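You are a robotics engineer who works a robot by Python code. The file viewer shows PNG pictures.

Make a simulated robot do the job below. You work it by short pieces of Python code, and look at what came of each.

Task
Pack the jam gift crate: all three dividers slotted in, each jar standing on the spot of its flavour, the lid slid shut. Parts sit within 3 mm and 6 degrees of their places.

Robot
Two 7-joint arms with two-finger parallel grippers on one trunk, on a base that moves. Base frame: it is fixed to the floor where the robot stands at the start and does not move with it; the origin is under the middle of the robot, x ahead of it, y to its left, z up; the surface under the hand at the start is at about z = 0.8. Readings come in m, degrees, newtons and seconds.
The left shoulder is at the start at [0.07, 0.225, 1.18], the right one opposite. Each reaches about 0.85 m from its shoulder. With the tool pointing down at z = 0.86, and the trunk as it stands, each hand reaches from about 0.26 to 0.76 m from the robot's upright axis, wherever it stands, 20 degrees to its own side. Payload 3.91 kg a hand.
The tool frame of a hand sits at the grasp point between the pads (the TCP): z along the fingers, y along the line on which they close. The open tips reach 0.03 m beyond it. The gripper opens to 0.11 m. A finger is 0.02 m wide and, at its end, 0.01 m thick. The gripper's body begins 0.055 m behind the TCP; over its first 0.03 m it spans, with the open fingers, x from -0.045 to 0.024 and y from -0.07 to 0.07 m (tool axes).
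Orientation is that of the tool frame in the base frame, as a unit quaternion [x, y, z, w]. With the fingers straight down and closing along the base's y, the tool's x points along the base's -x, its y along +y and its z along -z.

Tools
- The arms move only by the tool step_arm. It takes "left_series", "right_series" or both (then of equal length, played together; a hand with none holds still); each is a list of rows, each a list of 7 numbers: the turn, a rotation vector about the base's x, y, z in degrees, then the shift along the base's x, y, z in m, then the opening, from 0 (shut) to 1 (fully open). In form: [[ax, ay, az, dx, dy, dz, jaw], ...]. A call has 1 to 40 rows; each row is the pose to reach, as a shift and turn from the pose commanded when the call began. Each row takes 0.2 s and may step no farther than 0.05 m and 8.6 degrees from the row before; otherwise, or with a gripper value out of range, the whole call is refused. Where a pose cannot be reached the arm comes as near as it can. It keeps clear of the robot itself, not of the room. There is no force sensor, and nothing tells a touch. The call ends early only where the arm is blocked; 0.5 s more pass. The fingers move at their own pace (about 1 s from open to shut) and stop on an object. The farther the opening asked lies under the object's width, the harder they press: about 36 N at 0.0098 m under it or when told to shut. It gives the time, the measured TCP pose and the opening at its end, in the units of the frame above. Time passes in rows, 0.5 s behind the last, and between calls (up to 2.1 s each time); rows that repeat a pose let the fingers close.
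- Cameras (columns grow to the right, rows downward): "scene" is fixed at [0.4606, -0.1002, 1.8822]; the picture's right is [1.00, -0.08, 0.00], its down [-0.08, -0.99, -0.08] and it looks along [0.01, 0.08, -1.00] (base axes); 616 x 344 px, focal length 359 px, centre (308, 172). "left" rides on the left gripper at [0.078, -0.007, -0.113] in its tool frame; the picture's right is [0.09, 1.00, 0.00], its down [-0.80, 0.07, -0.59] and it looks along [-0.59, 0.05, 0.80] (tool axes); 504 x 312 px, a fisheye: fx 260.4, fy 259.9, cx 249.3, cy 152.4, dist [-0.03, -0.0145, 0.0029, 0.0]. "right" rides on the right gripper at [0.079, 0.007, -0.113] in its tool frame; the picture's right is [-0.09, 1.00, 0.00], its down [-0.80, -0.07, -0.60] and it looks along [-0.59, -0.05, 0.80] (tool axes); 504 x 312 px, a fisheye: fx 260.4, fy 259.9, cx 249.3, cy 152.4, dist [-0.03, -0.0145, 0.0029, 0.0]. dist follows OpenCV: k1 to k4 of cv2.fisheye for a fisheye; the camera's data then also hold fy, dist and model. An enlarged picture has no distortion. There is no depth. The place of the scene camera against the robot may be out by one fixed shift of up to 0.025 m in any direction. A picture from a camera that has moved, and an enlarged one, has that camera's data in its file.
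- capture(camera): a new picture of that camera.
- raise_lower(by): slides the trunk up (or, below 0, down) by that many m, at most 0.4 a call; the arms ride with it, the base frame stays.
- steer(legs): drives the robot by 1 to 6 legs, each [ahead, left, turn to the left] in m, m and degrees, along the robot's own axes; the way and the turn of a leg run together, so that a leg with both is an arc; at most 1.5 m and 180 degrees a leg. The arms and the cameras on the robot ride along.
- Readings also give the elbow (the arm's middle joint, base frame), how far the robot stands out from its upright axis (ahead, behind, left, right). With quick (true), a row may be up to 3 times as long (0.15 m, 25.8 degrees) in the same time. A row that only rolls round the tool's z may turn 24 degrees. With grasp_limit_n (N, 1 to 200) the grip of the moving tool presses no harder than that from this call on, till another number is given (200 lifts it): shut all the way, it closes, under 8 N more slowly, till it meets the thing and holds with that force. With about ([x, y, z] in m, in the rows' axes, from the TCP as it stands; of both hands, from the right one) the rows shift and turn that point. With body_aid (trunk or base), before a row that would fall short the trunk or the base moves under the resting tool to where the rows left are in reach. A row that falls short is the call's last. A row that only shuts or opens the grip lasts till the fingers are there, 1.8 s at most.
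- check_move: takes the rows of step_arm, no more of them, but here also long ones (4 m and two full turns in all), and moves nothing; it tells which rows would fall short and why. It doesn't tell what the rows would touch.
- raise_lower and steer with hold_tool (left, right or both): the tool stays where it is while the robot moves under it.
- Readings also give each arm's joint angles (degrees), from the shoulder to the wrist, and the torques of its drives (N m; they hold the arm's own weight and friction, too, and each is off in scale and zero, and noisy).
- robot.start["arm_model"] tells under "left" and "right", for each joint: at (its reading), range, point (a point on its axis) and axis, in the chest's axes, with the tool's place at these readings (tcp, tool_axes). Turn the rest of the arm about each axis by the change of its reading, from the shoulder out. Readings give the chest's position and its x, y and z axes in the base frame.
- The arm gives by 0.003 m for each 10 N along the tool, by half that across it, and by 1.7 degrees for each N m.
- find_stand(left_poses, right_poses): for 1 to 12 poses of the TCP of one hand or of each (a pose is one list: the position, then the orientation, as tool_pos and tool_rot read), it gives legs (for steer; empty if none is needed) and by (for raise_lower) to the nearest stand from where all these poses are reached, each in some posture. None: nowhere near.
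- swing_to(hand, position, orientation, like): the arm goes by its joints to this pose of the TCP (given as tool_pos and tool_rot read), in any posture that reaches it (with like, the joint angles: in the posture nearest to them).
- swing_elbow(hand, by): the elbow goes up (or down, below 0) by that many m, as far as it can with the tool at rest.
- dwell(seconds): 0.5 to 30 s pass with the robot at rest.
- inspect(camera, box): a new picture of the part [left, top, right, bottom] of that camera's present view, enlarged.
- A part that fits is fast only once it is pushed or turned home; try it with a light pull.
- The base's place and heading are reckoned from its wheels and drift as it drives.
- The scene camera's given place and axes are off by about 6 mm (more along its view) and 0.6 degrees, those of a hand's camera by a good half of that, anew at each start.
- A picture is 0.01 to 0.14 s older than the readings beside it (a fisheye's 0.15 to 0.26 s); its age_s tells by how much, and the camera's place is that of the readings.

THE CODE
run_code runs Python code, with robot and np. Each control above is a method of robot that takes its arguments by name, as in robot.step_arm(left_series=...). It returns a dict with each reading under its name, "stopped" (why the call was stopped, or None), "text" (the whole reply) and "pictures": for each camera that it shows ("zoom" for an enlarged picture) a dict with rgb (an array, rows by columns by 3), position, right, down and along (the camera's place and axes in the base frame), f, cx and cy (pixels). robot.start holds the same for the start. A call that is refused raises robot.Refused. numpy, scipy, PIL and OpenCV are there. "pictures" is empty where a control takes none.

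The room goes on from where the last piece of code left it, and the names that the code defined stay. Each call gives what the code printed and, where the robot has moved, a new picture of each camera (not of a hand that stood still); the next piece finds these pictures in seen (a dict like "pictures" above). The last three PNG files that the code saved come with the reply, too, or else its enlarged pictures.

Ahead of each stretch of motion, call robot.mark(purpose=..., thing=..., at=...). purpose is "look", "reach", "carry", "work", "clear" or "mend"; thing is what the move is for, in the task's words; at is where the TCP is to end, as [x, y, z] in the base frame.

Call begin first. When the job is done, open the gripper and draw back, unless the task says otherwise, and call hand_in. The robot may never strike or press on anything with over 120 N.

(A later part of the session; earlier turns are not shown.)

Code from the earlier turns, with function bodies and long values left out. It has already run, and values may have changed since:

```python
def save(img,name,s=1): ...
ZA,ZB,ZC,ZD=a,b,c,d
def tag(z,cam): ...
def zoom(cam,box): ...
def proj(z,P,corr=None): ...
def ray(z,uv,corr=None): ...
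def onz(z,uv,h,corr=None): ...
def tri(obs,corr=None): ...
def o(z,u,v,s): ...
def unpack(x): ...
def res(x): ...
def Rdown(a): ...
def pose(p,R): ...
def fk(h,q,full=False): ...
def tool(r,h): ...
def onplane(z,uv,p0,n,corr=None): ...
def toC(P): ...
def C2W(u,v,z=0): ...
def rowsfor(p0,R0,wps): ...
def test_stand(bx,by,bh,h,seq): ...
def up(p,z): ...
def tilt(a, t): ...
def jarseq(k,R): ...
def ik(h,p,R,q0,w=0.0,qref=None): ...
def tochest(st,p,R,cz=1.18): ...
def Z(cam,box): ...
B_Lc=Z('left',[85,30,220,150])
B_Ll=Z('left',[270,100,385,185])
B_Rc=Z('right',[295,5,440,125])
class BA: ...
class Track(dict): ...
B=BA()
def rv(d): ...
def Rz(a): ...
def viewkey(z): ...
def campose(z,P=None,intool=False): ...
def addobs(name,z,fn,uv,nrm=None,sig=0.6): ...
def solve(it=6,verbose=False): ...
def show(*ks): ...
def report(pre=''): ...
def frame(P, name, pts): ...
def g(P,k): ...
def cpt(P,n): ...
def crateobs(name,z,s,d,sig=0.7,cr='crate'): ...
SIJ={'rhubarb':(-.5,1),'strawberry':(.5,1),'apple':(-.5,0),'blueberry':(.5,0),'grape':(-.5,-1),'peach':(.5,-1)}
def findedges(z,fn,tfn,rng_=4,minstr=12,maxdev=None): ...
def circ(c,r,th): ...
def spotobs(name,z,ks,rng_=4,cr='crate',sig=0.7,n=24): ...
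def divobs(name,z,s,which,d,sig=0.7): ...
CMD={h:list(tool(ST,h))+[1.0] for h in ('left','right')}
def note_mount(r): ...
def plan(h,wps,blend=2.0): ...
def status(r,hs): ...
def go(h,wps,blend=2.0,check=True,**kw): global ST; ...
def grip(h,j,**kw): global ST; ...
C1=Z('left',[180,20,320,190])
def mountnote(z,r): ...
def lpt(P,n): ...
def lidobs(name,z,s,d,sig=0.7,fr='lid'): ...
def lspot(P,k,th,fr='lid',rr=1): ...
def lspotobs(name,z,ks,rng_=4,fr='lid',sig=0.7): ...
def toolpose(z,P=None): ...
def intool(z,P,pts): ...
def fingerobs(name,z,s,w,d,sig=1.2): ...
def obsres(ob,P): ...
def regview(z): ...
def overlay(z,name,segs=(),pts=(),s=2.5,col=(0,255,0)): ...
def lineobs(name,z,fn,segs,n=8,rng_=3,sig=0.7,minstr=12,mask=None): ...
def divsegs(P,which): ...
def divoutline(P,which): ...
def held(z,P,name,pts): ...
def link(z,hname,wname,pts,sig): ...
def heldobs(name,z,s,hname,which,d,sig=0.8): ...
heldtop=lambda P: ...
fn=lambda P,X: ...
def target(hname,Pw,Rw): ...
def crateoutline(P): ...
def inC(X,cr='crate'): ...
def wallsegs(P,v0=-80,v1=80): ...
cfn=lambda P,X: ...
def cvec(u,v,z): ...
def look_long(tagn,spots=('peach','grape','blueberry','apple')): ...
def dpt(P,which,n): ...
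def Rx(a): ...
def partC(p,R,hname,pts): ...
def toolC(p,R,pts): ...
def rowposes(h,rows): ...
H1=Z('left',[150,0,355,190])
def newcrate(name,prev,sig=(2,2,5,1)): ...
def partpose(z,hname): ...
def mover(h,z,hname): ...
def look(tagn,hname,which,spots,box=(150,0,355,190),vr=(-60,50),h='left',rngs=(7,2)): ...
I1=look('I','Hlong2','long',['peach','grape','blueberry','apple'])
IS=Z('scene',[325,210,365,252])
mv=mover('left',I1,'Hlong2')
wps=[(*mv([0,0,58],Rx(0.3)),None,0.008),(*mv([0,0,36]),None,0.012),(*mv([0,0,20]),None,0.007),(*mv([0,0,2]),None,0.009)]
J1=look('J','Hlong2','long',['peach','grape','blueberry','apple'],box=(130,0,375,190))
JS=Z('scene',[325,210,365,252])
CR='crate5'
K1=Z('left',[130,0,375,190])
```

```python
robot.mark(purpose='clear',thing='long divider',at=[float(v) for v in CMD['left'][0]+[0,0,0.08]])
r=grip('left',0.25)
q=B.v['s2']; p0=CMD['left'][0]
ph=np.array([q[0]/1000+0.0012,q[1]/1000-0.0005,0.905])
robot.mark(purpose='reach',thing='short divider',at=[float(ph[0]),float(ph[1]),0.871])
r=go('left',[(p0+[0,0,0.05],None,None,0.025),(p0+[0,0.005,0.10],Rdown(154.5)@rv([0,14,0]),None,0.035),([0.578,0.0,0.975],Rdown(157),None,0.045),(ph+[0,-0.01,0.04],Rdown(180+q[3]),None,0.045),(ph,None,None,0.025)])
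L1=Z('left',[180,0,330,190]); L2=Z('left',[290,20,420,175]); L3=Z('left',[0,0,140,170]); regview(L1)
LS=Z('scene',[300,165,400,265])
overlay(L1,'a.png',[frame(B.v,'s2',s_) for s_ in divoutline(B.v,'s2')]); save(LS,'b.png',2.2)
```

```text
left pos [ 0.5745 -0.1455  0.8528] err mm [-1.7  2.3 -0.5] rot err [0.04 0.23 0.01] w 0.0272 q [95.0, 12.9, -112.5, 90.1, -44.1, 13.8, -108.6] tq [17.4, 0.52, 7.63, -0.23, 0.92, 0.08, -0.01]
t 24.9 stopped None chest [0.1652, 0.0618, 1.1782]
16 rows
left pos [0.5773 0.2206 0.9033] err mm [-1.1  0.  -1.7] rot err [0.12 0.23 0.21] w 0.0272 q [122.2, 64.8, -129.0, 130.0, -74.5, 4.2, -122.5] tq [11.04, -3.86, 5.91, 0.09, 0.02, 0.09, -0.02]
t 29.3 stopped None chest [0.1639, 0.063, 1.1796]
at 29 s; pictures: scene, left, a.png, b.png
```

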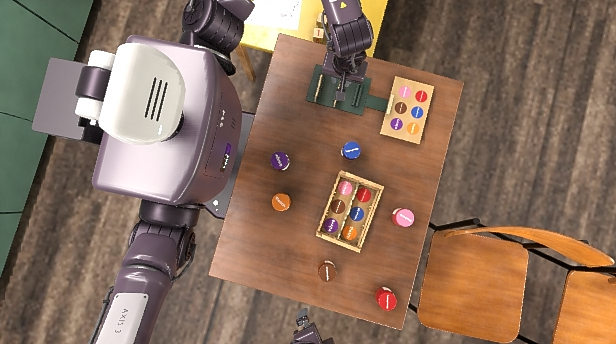

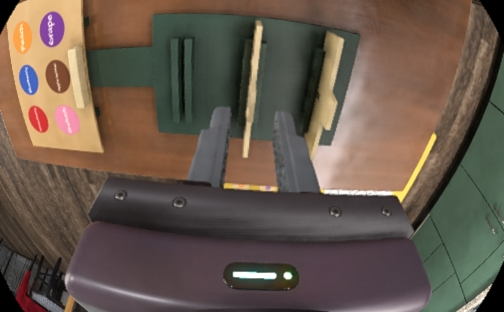

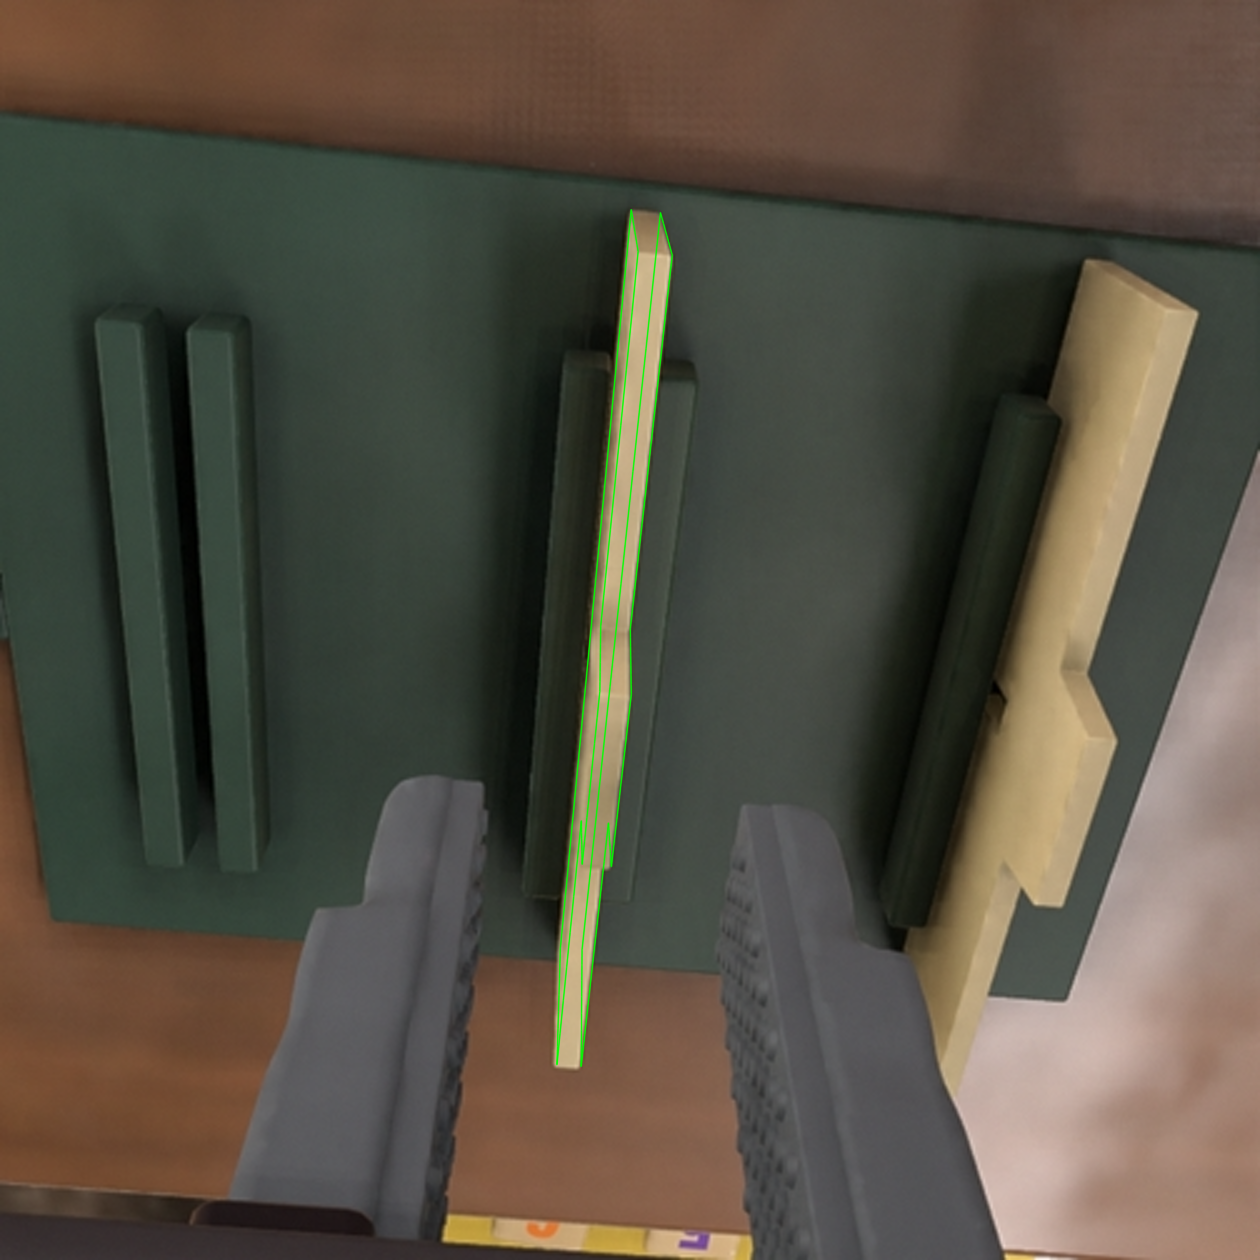

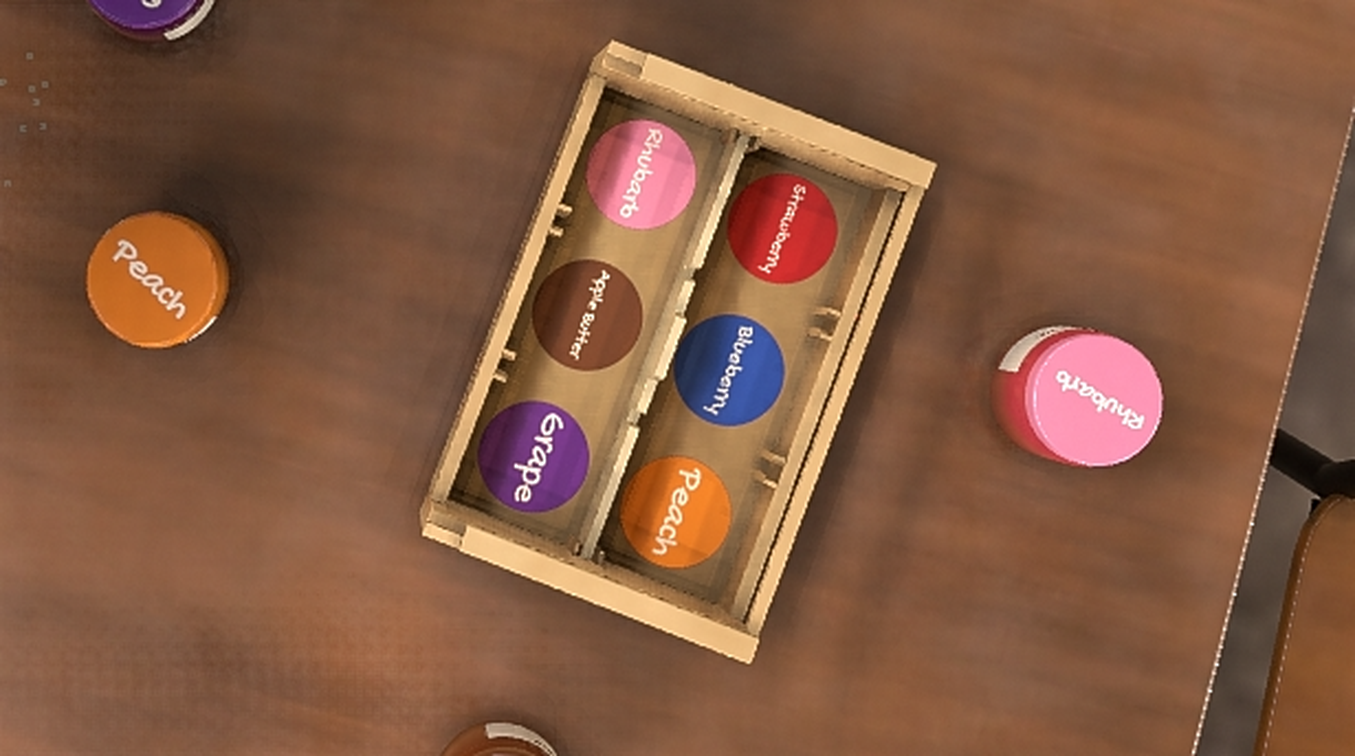

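```python
import time; t0=time.time()
divobs('d2L',L1,2.5,'s2',dict(topRf=(638,252),topRn=(671,254),botRf=(631,210),botRn=(660,212),tabRf=(598,693),tabRn=(631,695),tabLf=(582,866),tabLn=(612,868),topLf=(554,1067),topLn=(581,1069)))
divobs('d1L',L1,2.5,'s1',dict(topRf=(1166,310),topRn=(1199,313),botRf=(1086,259),tabRf=(1088,738),tabRn=(1117,741),tabLf=(1035,905),tabLn=(1062,907)))
fingerobs('f6',L1,2.5,0.0272,{(1,-1):(483,783),(1,1):(743,804)})
lspotobs('lsL',L3,SIJ,4); spotobs('sLS',LS,SIJ,3,cr=CR); solve(3); print(time.time()-t0)
show('s2','fz','fw','c_left',CR,viewkey(L1)); report('d2L'); report('f'); report('sLS')
p,R=toolpose(L1); tb=frame(B.v,'s2',[0,0,43]); off=tb-(p+R@[0,0,0.05]); print(p,p-CMD['left'][0],off*1000,np.degrees(np.arctan2(R[1,1],R[0,1])))
tipz=(p+R@[0,0,0.029])[2]; dz=(B.v['s2'][2]+36.8)/1000-tipz; print(dz)
```

```text
1.6237382888793945
s2 [577.22 221.09 805.35 -19.67] +- [0.25 0.31 0.72 0.07]
fz [28.29] +- [0.59]
fw [9.37] +- [0.1]
c_left [-1.15 -0.55 -6.03  0.19 -0.28 -0.18] +- [0.15 0.37 0.5  0.04 0.04 0.04]
crate5 [ 573.52 -150.42  805.    -25.58] +- [0.21 0.22 0.64 0.05]
n_left_0.5584_0.1444_1.0171 [-0.07  0.01 -0.52  0.02  0.04  0.02] +- [0.24 0.24 0.24 0.06 0.05 0.04]
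d2L 20 rms 0.37 max 0.76
f1 4 rms 1.23 max 1.97
f2 4 rms 0.81 max 1.59
f3 4 rms 1.13 max 2.21
f4 4 rms 0.70 max 1.24
f5 4 rms 0.47 max 0.64
f6 4 rms 1.79 max 2.92
sLSrhubarb 24 rms 0.31 max 0.46
sLSstrawberry 19 rms 0.20 max 0.33
sLSapple 24 rms 0.24 max 0.48
sLSblueberry 24 rms 0.63 max 2.06
sLSgrape 23 rms 0.19 max 0.34
sLSpeach 21 rms 0.31 max 0.46
[0.5776 0.221  0.9041] [-0.0007  0.0004 -0.0009] [-0.0966 -0.0083 -5.7323] 160.5163675022882
-0.03293194874338401
at 29 s; pictures: none, as the robot has not moved
```

```python
B.add('fo',0,0.7)
def fingerobs(name,z,s,w,d,sig=1.0):
    ks=list(d); addobs(name,z,lambda P:intool(z,P,[[k[0]*g(P,'fw'),k[1]*(w*500+g(P,'fo')),g(P,'fz')] for k in ks]),np.array([d[k] for k in ks])/s,None,sig)
fingerobs('f1',C1,2.5,0.0399,{(1,-1):(436,699),(1,1):(869,734)})
fingerobs('f2',B_Ll,2.5,0.1098,{(1,1):(668,398),(-1,1):(594,632)})
fingerobs('f3',B_Lc,2.5,0.1098,{(1,-1):(885,842),(-1,-1):(905,1025)})
fingerobs('f4',ZD,2.5,0.1099,{(1,1):(500,581),(-1,1):(479,755)})
fingerobs('f5',B_Rc,2.5,0.1099,{(1,1):(202,1014),(-1,1):(186,1148)})
fingerobs('f6',L1,2.5,0.0272,{(1,-1):(483,783),(1,1):(743,804)})
solve(4); show('s2','fz','fw','fo','c_left','c_right'); report('f')
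p,R=toolpose(L1); tipz=(p+R@[0,0,g(B.v,'fz')/1000+0.0005])[2]; dz=(B.v['s2'][2]+36.8)/1000-tipz; print(dz)
r=go('left',[(CMD['left'][0]+[0,0,dz],None,None,0.018)],blend=1.5)
r=grip('left',0.0)
M1=Z('left',[180,0,330,190]); M2=Z('left',[290,20,420,175]); M3=Z('left',[0,0,130,170]); regview(M1)
overlay(M1,'a.png',[frame(B.v,'s2',s_) for s_ in divoutline(B.v,'s2')])
```

```text
s2 [577.1  220.75 805.91 -19.68] +- [0.25 0.32 0.74 0.07]
fz [28.75] +- [0.6]
fw [9.4] +- [0.09]
fo [0.47] +- [0.13]
c_left [-1.13 -0.65 -6.76  0.18 -0.29 -0.17] +- [0.14 0.37 0.54 0.04 0.04 0.04]
c_right [ 2.49 -0.33 -3.83 -0.03  0.06 -0.27] +- [0.25 0.41 0.68 0.06 0.06 0.06]
f1 4 rms 0.33 max 0.56
f2 4 rms 0.61 max 0.88
f3 4 rms 1.37 max 2.56
f4 4 rms 0.53 max 0.90
f5 4 rms 0.43 max 0.53
f6 4 rms 0.86 max 1.56
-0.032154649775471444
4 rows
left pos [0.5769 0.2218 0.8745] err mm [-1.5  1.2  1.7] rot err [0.12 0.23 0.21] w 0.0272 q [117.2, 63.9, -130.6, 128.2, -70.5, -0.3, -123.5] tq [11.12, -3.16, 5.78, 0.56, 0.13, -0.06, -0.01]
t 30.4 stopped None chest [0.1639, 0.0631, 1.1796]
left pos [0.5774 0.2205 0.8738] err mm [-1.  -0.1  1. ] rot err [0.12 0.23 0.21] w 0.0028 q [117.2, 63.8, -130.6, 128.2, -70.5, -0.2, -123.5] tq [11.14, -3.44, 5.46, 0.64, 0.03, 0.02, 0.01]
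t 31.2 stopped None chest [0.1639, 0.0631, 1.1796]
at 31 s; pictures: scene, left, a.png
```

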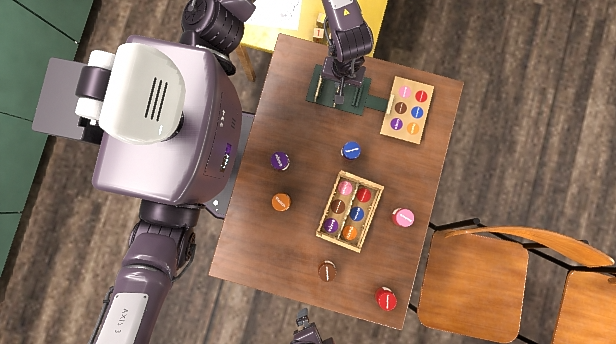

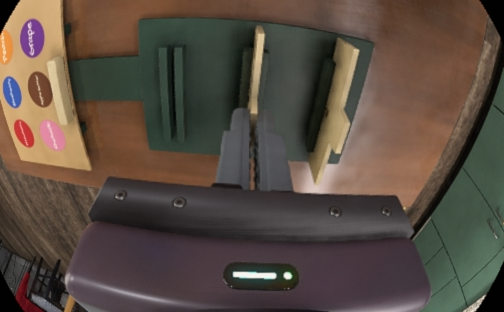

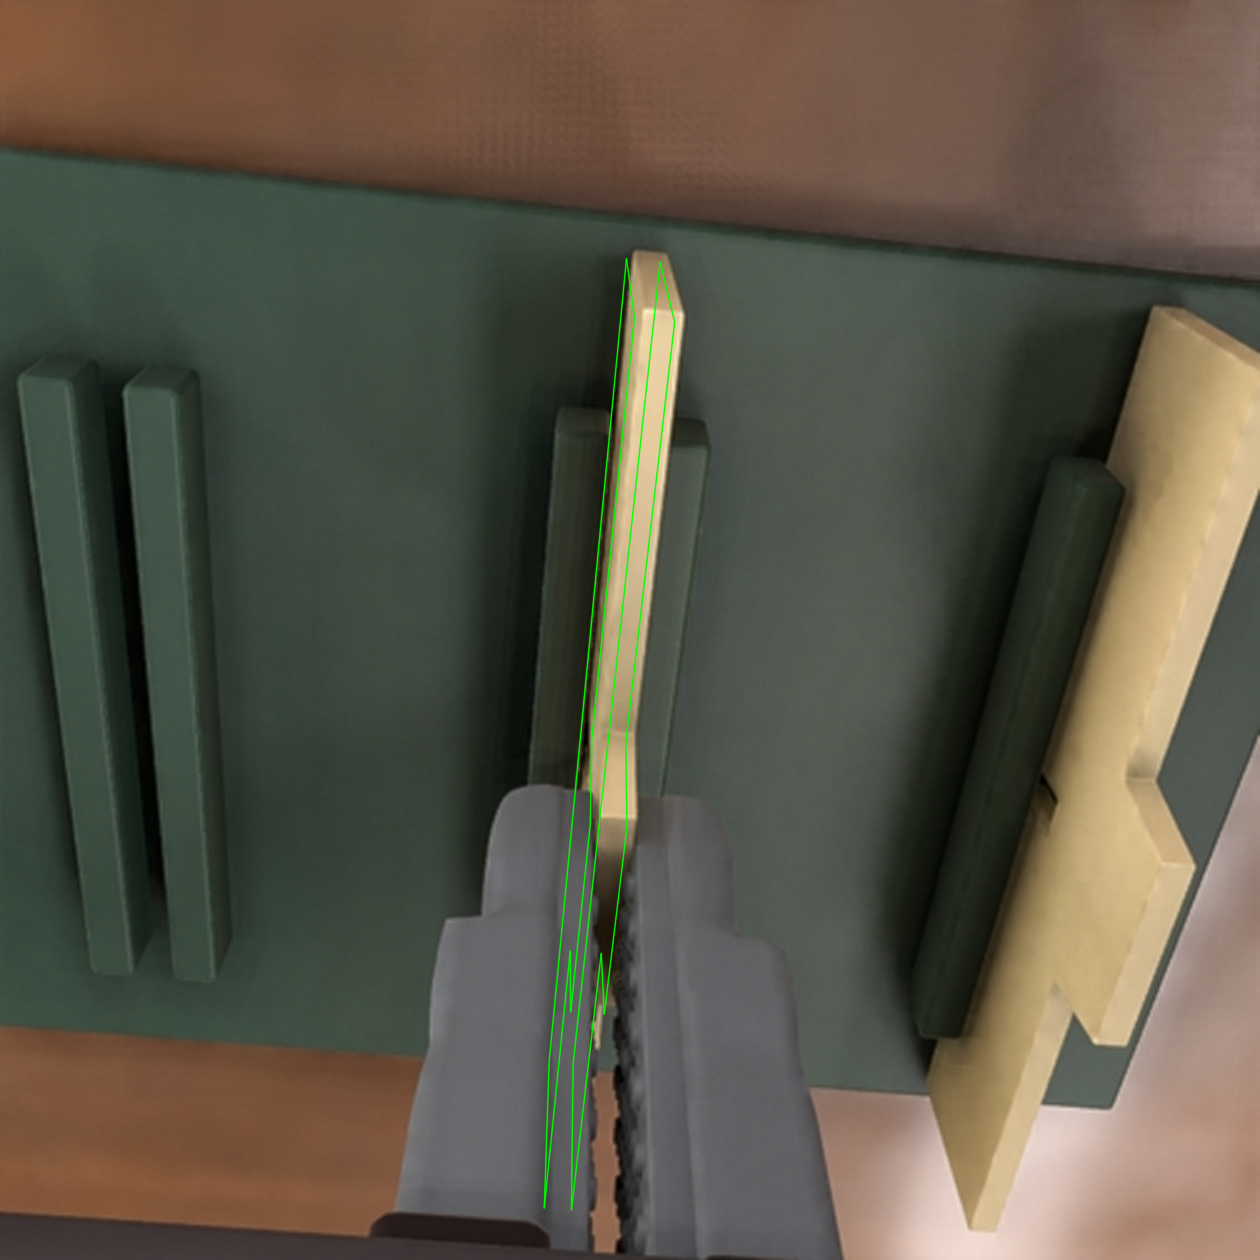

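```python
divobs('d1M',M1,2.5,'s1',dict(botRf=(1154,305),botRn=(1180,307),tabRf=(1162,863),tabRn=(1195,866),tabLf=(1098,1044),tabLn=(1129,1046),topLf=(974,1229),topLn=(997,1231),tbbRf=(1127,778),tbbRn=(1157,780)))
solve(2); lspotobs('lsM',M3,SIJ,4); solve(2)
B.add('Hs2',[0,0,66,0,0,0],[5,0.4,5,.3,1,.3])
link(M1,'Hs2','s2',[[0,-57,0],[0,57,0]],[1.0,0.2,0.2])
heldobs('hs1',M1,2.5,'Hs2','s2',dict(topRf=(643,308),topRn=(684,311),botRf=(634,250),botRn=(667,252),tabRf=(600,816),tabRn=(637,818),tbbRf=(602,730),tbbRn=(635,732)))
solve(4); show('Hs2',viewkey(M1)); report('hs'); report('d1M')
def Ry(a): return rv([0,a,0])
cy=B.v[CR][3]; RL=Ry(2.5)@Rz(90)
pT,RT=target('Hs2',frame(B.v,CR,[-4,-30.2,42]),Rz(cy)@RL); pT=pT+[0.001,-0.0005,0]
robot.mark(purpose='carry',thing='short divider',at=[float(v) for v in target('Hs2',frame(B.v,CR,[0,-30.2,0]),Rz(cy)@Rz(90))[0]])
p0=CMD['left'][0]
r=go('left',[(p0+[0,0,0.025],None,None,0.018),(p0+[0,-0.005,0.085],None,None,0.03),([0.57,0.08,0.985],Rdown(188),None,0.04),(pT+cvec(-3,0,65),RT,None,0.04),(pT+cvec(-1,0,35),None,None,0.018),(pT,None,None,0.012)])
N1=Z('left',[140,0,365,190]); regview(N1)
overlay(N1,'a.png',[frame(B.v,CR,s_) for s_ in crateoutline(B.v)]+[held(N1,B.v,'Hs2',s_) for s_ in divoutline(B.v,'s2')])
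```

```text
Hs2 [ 0.32  0.02 67.79  0.29  0.02 -0.11] +- [0.26 0.19 0.7  0.19 0.12 0.16]
n_left_0.5573_0.1437_0.9854 [ 0.59  0.59  0.53 -0.02 -0.06  0.  ] +- [0.22 0.23 0.22 0.05 0.05 0.04]
hs1 16 rms 0.27 max 0.47
d1M 20 rms 0.74 max 2.21
21 rows
left pos [ 0.5588 -0.176   0.9154] err mm [-1.4  1.5  0.1] rot err [-0.07 -0.11  0.02] w 0.0028 q [109.0, -13.3, -114.2, 73.3, -67.4, 27.9, -12.1] tq [17.07, 3.5, 5.71, -3.4, 0.08, 0.04, 0.01]
t 36.4 stopped None chest [0.1639, 0.0607, 1.1791]
at 36 s; pictures: scene, left, a.png
```

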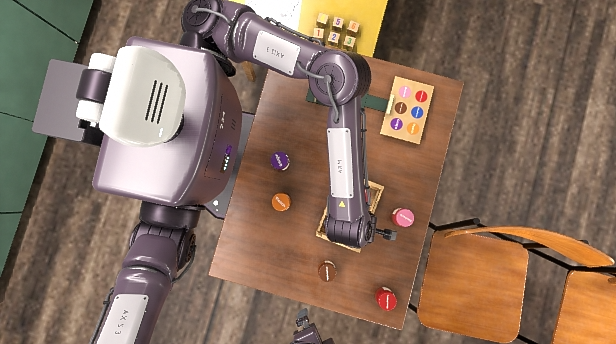

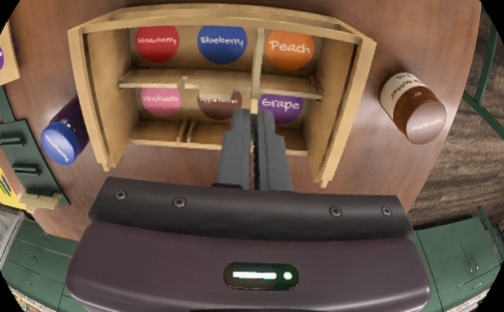

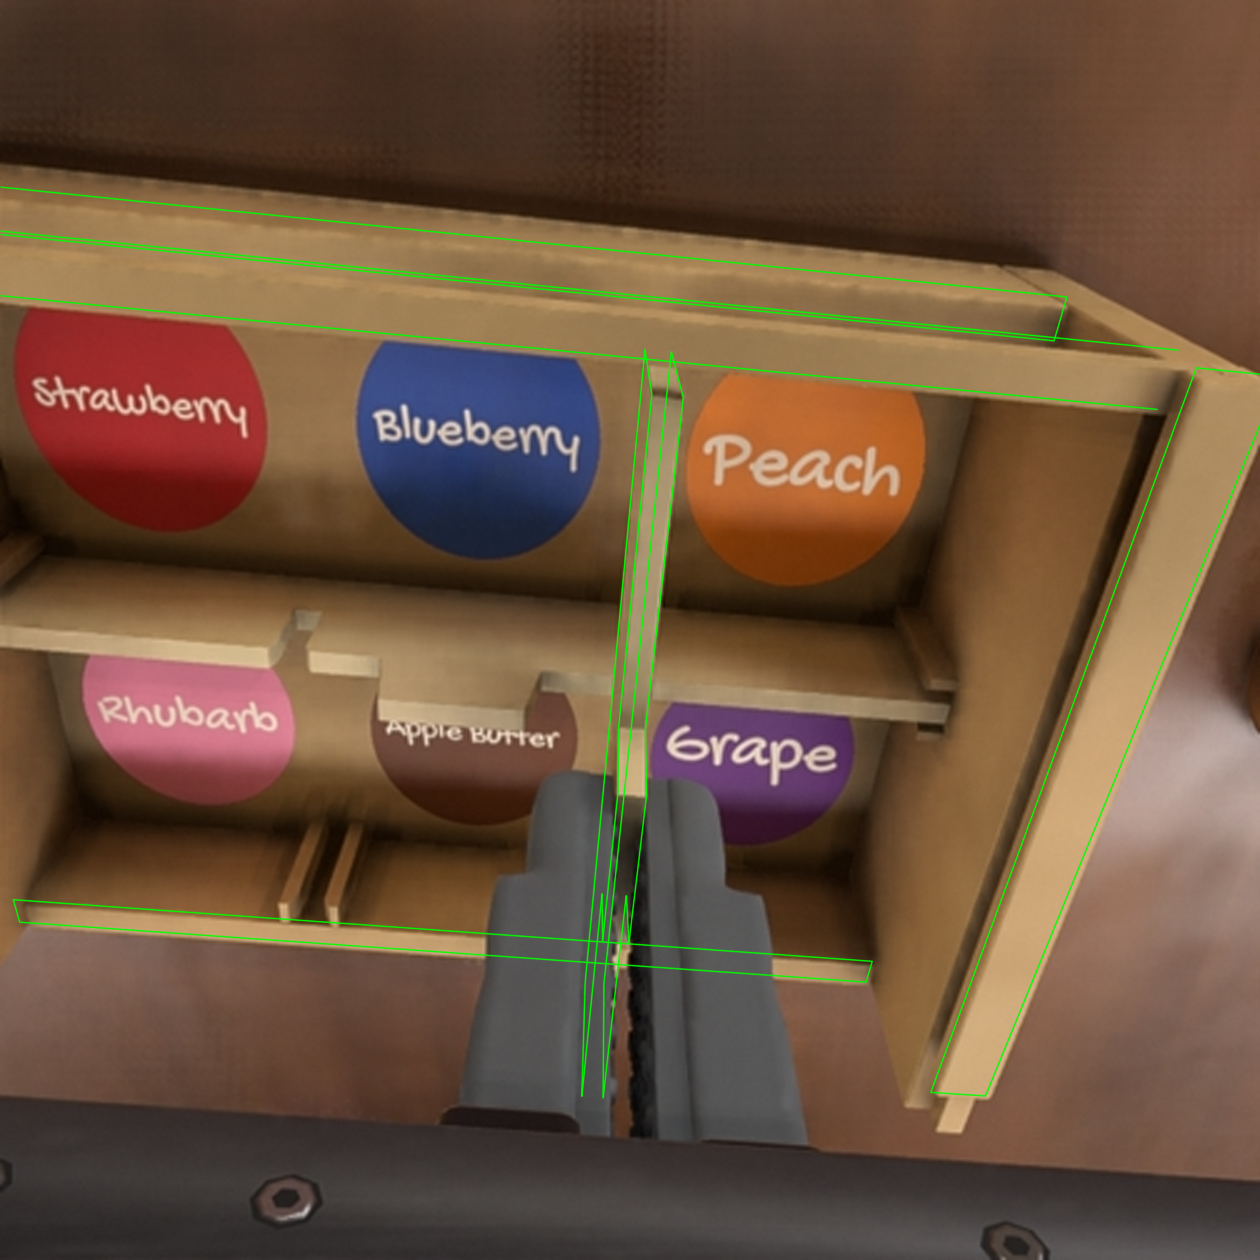

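```python
B.add('longin',[0,0,0.5,0],[1,1,1,.4])
def incr(P,cr,name,pts):
    q=P[name]; return frame(P,cr,np.asarray(pts,float)@Rz(q[3]).T+q[:3])
def inobs(name,z,s,cr,pname,which,d,sig=0.8):
    ks=list(d); addobs(name,z,lambda P:incr(P,cr,pname,[dpt(P,which,k) for k in ks]),np.array([d[k] for k in ks])/s,None,sig)
inobs('iN',N1,2.5,CR,'longin','long',dict(tabLf=(379,700),tabLn=(379,714),tabRf=(524,712),tabRn=(522,727),sloLf=(271,650),sloLn=(269,668),sliLf=(309,653),sliLn=(308,671),topRf=(949,706),topRn=(944,723)))
crateobs('cN',N1,2.5,dict(Rcap_ni=(934,1094),Rcap_no=(991,1098),Rtop_no=(961,1133),Rtop_ni=(937,1131),Rled_ni=(905,1106),Rwall_ni=(875,966),Rwall_no=(871,985),Lwall_ni=(26,904),Lwall_no=(30,925),Rbot_fo=(1055,270)),0.9,cr=CR)
heldobs('hs2',N1,2.5,'Hs2','s2',dict(topRf=(652,396),topRn=(682,399),tabRf=(617,795),tabRn=(646,797)))
solve(2)
for rep in (4,1.5): spotobs('sN',N1,SIJ,rep,cr=CR); solve(2)
show('longin',CR,viewkey(N1),'Hs2','Ls','ai'); report('sN'); report('iN'); report('cN'); report('hs2')
print(np.round(inC(held(N1,B.v,'Hs2',[[0,-56.8,0],[0,-56.8,34],[0,0,0],[0,56.8,0],[0,0,50]]),CR),2))
print(toolpose(N1)[0]-CMD['left'][0])
```

```text
longin [-0.67 -0.6  -0.27 -0.03] +- [0.26 0.14 0.51 0.15]
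crate5 [ 573.06 -150.92  805.71  -25.57] +- [0.19 0.2  0.64 0.05]
n_left_0.6373_-0.2057_1.0240 [ 0.9   0.38  0.58  0.03 -0.07 -0.09] +- [0.31 0.23 0.21 0.06 0.07 0.05]
Hs2 [ 0.59 -0.   67.59  0.27  0.06 -0.1 ] +- [0.24 0.18 0.69 0.19 0.12 0.15]
Ls [56.84] +- [0.08]
ai [58.25] +- [0.06]
sNrhubarb 18 rms 0.20 max 0.42
sNstrawberry 17 rms 0.14 max 0.26
sNapple 16 rms 0.41 max 0.96
sNblueberry 18 rms 0.14 max 0.28
sNgrape 12 rms 0.29 max 0.83
sNpeach 20 rms 0.41 max 1.18
iN 20 rms 0.83 max 2.31
cN 20 rms 0.48 max 1.30
hs2 8 rms 0.37 max 0.52
[[ 54.01 -28.87  39.9 ]
 [ 55.27 -28.83  73.88]
 [ -2.75 -28.79  41.99]
 [-59.51 -28.72  44.09]
 [ -0.9  -28.74  91.96]]
[-0.0001  0.0013 -0.0001]
at 36 s; pictures: none, as the robot has not moved
```

```python
mv=mover('left',N1,'Hs2'); v0=-30.4
RLt=lambda t:Ry(t)@Rz(90)
wps=[(*mv([-2.4,v0,40.5],RLt(3.0)),None,0.003,1.0),(*mv([-2.0,v0,35.0],RLt(3.5)),None,0.004),(*mv([0.8,v0,32.5],RLt(3.5)),None,0.003,1.0),(*mv([0.8,v0,27],RLt(3.0)),None,0.004),(*mv([-0.3,v0,21],RLt(0)),None,0.004)]
r=go('left',wps,blend=0.8)
def lookS(tagn,hname,prev):
    global CR
    newcrate('crate'+tagn,prev,(1,1,5,.4)); CR='crate'+tagn
    z=Z('left',[130,0,375,190]); regview(z)
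    for rep in (7,3,1.5): spotobs('s'+tagn,z,SIJ,rep,cr=CR); solve(2)
    overlay(z,'a.png',[frame(B.v,CR,s_) for s_ in crateoutline(B.v)]+[held(z,B.v,hname,s_) for s_ in divoutline(B.v,'s2')])
    print(np.round(inC(held(z,B.v,hname,[[0,-56.8,0],[0,-56.8,34],[0,0,0],[0,56.8,0],[0,0,50]]),CR),2)); show(viewkey(z),CR); report('s'+tagn)
    return z
O1=lookS('O','Hs2',CR)
```

```text
8 rows
left pos [ 0.5585 -0.1786  0.8944] err mm [-0.9  0.4  0. ] rot err [-0.15  0.28 -0.05] w 0.0028 q [106.8, -13.4, -115.2, 74.1, -65.4, 23.8, -10.7] tq [16.16, 3.34, 5.53, -2.79, 0.18, -0.03, 0.06]
t 38.3 stopped None chest [0.1638, 0.0608, 1.1791]
[[ 56.11 -29.92  21.94]
 [ 56.35 -29.75  55.94]
 [ -0.69 -29.87  22.34]
 [-57.49 -29.83  22.75]
 [ -0.34 -29.63  72.34]]
n_left_0.6333_-0.2054_1.0066 [ 1.41 -0.29  0.78  0.06 -0.07  0.  ] +- [0.31 0.42 0.23 0.07 0.07 0.07]
crateO [ 572.87 -152.35  805.93  -25.63] +- [0.26 0.42 0.63 0.08]
sOrhubarb 20 rms 0.44 max 1.23
sOstrawberry 18 rms 0.17 max 0.42
sOapple 9 rms 0.15 max 0.24
sOblueberry 18 rms 0.14 max 0.28
sOgrape 13 rms 0.51 max 0.83
sOpeach 18 rms 0.16 max 0.39
at 38 s; pictures: scene, left, a.png
```

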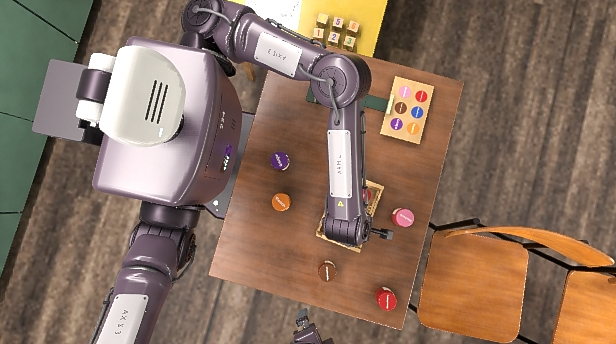

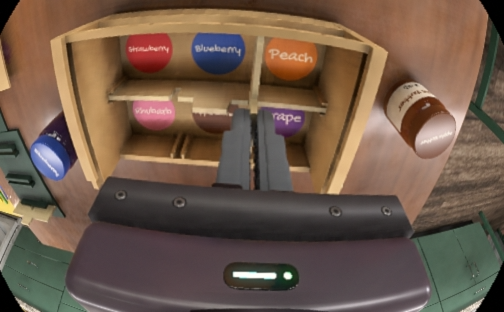

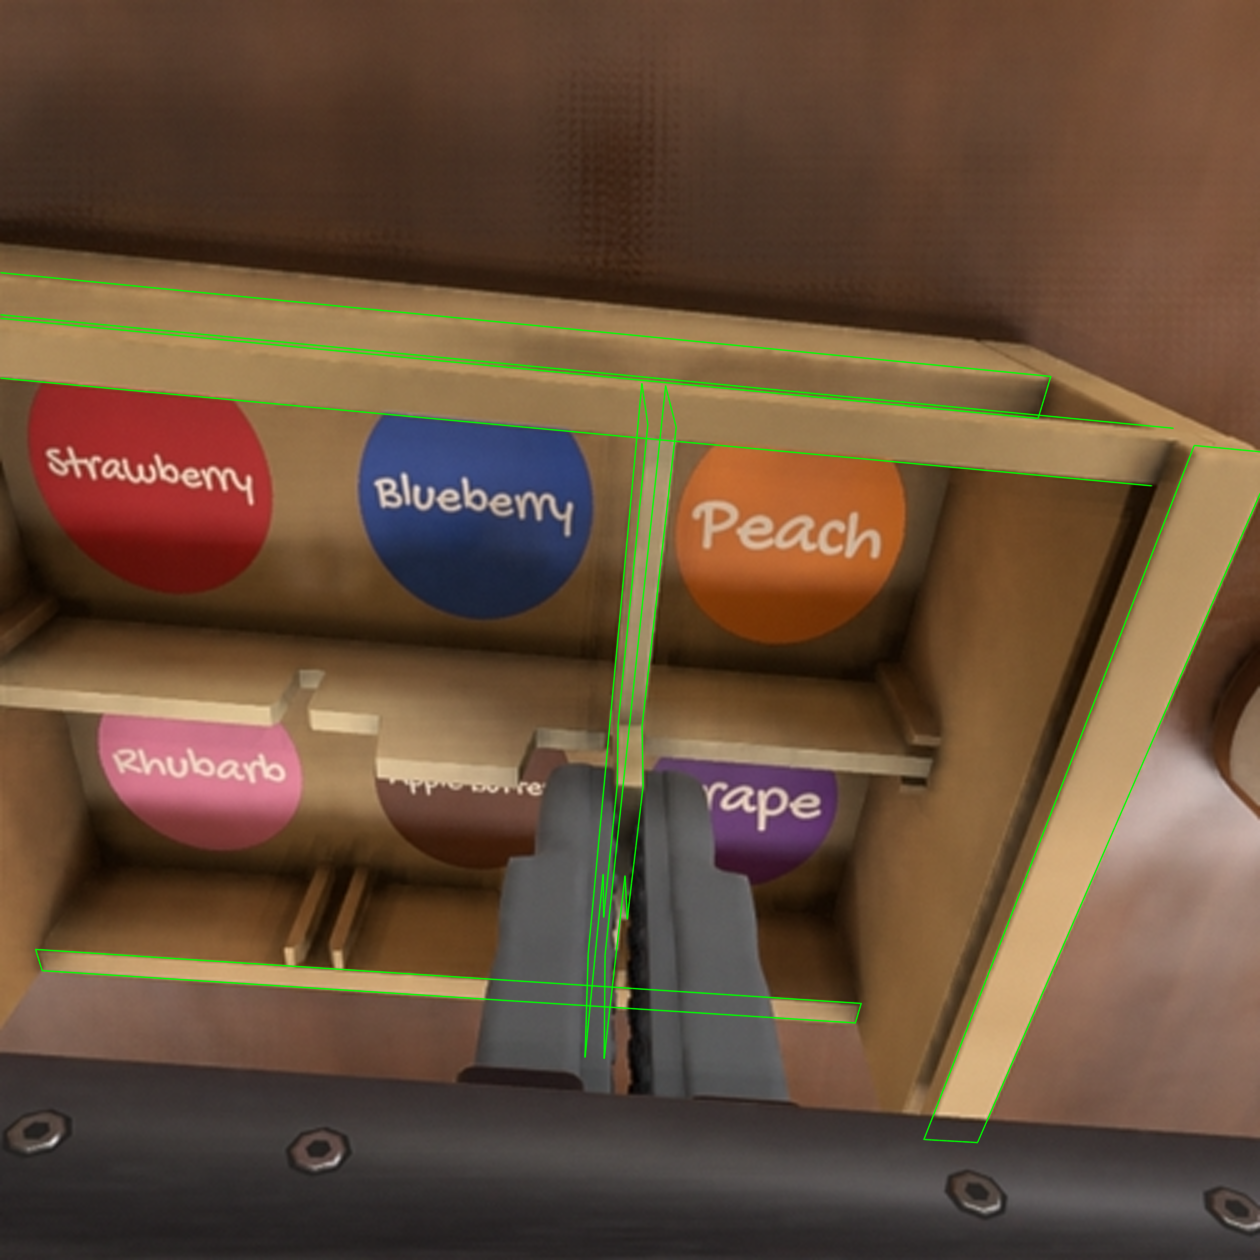

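```python
mv=mover('left',O1,'Hs2')
r=go('left',[(*mv([-0.5,-30.0,12],RLt(0)),None,0.005),(*mv([-0.5,-30.0,-1.2],RLt(0)),None,0.007)],blend=1.0)
P1=lookS('P','Hs2',CR)
```

```text
5 rows
left pos [ 0.5597 -0.1781  0.8743] err mm [0.7 1.2 3.4] rot err [-0.36  0.21  0.02] w 0.0028 q [104.4, -14.3, -116.8, 73.2, -64.0, 21.7, -10.5] tq [13.89, 1.14, 4.33, -2.22, 0.22, 0.02, 0.01]
t 39.5 stopped None chest [0.1628, 0.0621, 1.1779]
[[ 56.23 -29.8   -0.18]
 [ 56.21 -29.82  33.82]
 [ -0.57 -29.86  -0.21]
 [-57.37 -29.92  -0.25]
 [ -0.6  -29.89  49.79]]
n_left_0.6315_-0.2050_0.9850 [ 1.63 -0.84  0.42 -0.02 -0.06  0.02] +- [0.31 0.42 0.23 0.07 0.07 0.07]
crateP [ 572.93 -152.14  806.    -25.66] +- [0.26 0.42 0.63 0.08]
sPrhubarb 18 rms 0.36 max 1.07
sPstrawberry 14 rms 0.20 max 0.41
sPapple 9 rms 0.52 max 1.17
sPblueberry 19 rms 0.45 max 1.58
sPgrape 9 rms 0.56 max 1.05
sPpeach 17 rms 0.46 max 1.44
at 40 s; pictures: scene, left, a.png
```

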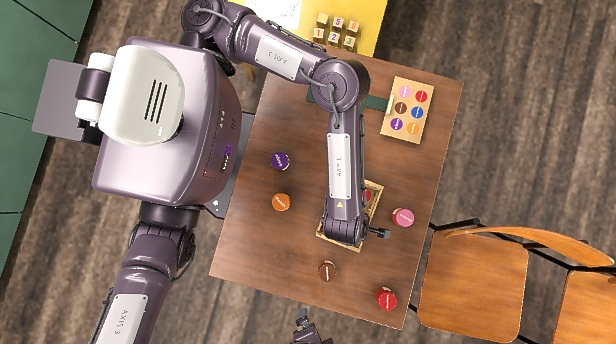

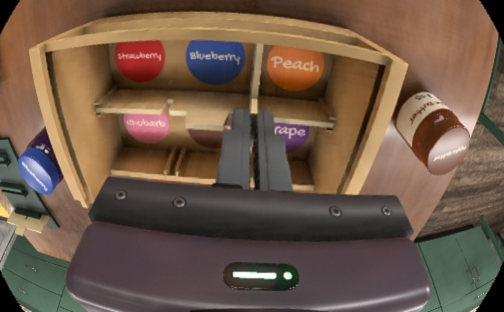

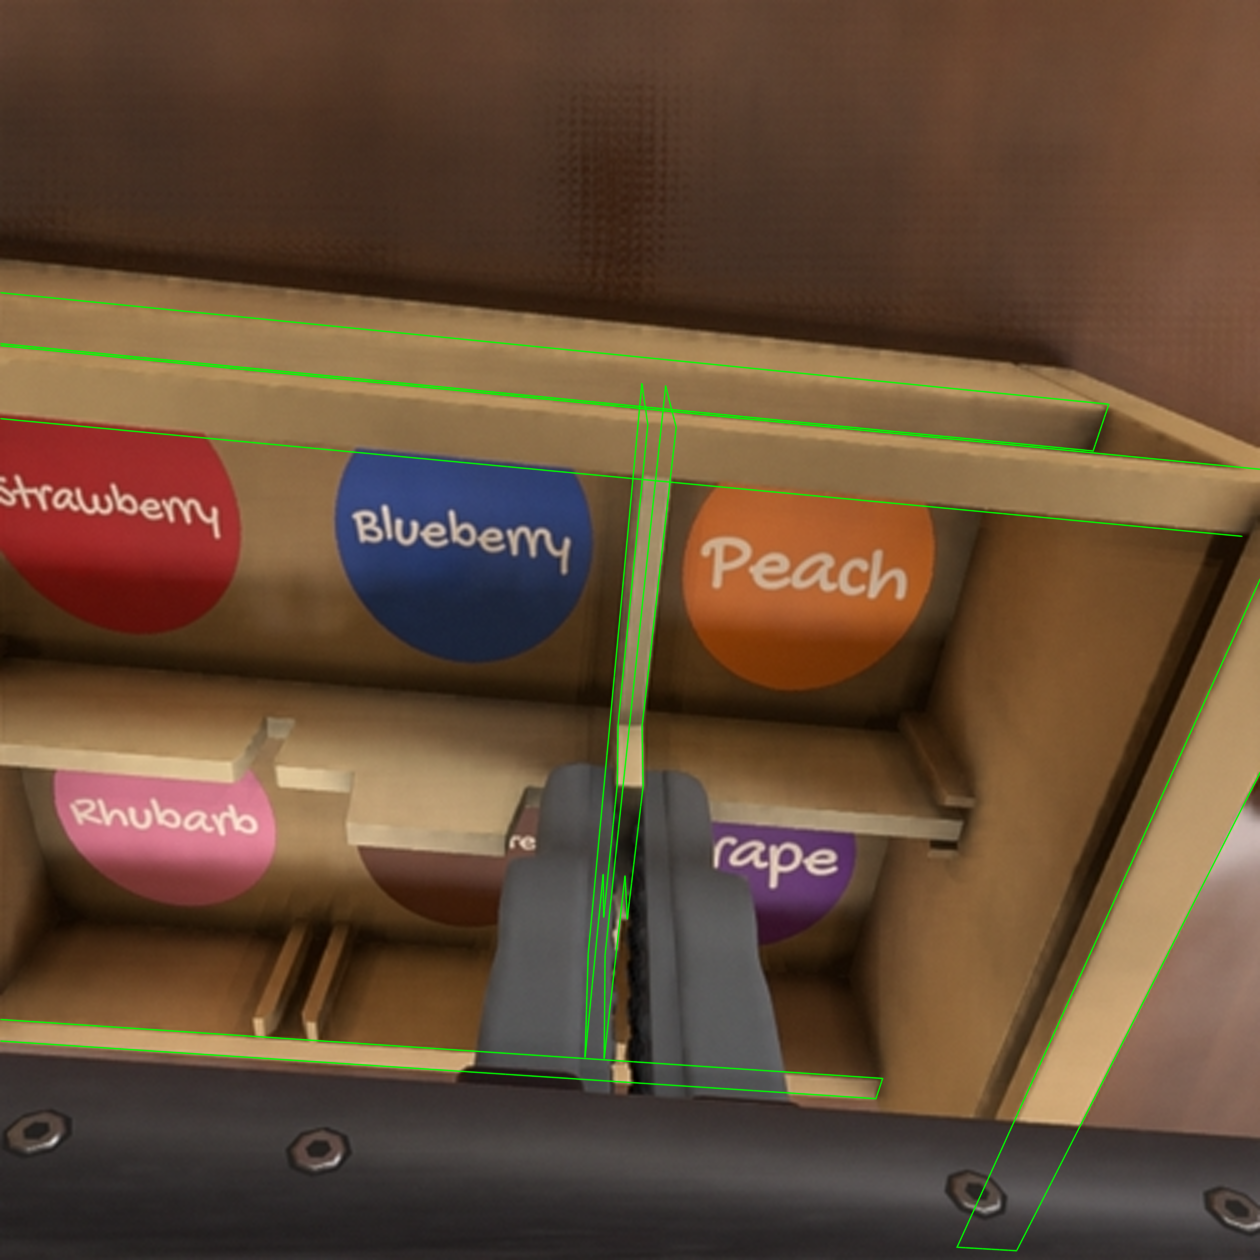

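```python
robot.mark(purpose='clear',thing='short divider',at=[float(v) for v in CMD['left'][0]+[0,0,0.08]])
r=grip('left',0.085)
q=B.v['s1']; p0=CMD['left'][0]
ph=np.array([q[0]/1000+0.0008,q[1]/1000-0.0005,0.905])
robot.mark(purpose='reach',thing='short divider',at=[float(ph[0]),float(ph[1]),0.873])
wps=[(p0+[0,0,0.03],None,None,0.02),(p0+[0,0.003,0.085],None,None,0.035),([0.545,0.05,0.975],Rdown(195),0.25,0.045),(ph+[0,-0.008,0.035],Rdown(180+q[3]-0.15),None,0.045),(ph,None,None,0.025)]
r=go('left',wps)
if r:
    Q1=Z('left',[150,0,330,190]); Q3=Z('left',[0,0,110,170]); regview(Q1); QS=Z('scene',[300,165,400,265])
    overlay(Q1,'a.png',[frame(B.v,'s1',s_) for s_ in divoutline(B.v,'s1')]); save(QS,'b.png',2.2)
```

```text
left pos [ 0.5577 -0.1785  0.871 ] err mm [-1.3  0.8  0.1] rot err [-0.22  0.3   0.02] w 0.0096 q [104.2, -14.3, -116.9, 73.3, -64.0, 21.6, -10.4] tq [16.89, 2.53, 5.5, -3.15, 0.06, 0.01, -0.01]
t 40.5 stopped None chest [0.1633, 0.0614, 1.1797]
18 rows
left pos [0.5194 0.2414 0.905 ] err mm [-1.8  1.2  0. ] rot err [ 0.28  0.2  -0.07] w 0.0275 q [130.7, 73.2, -135.9, 142.3, -77.6, 1.6, -119.4] tq [7.77, -5.63, 5.03, -0.09, 0.15, 0.07, 0.04]
t 45.1 stopped None chest [0.1635, 0.0642, 1.1782]
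at 45 s; pictures: scene, left, a.png, b.png
```

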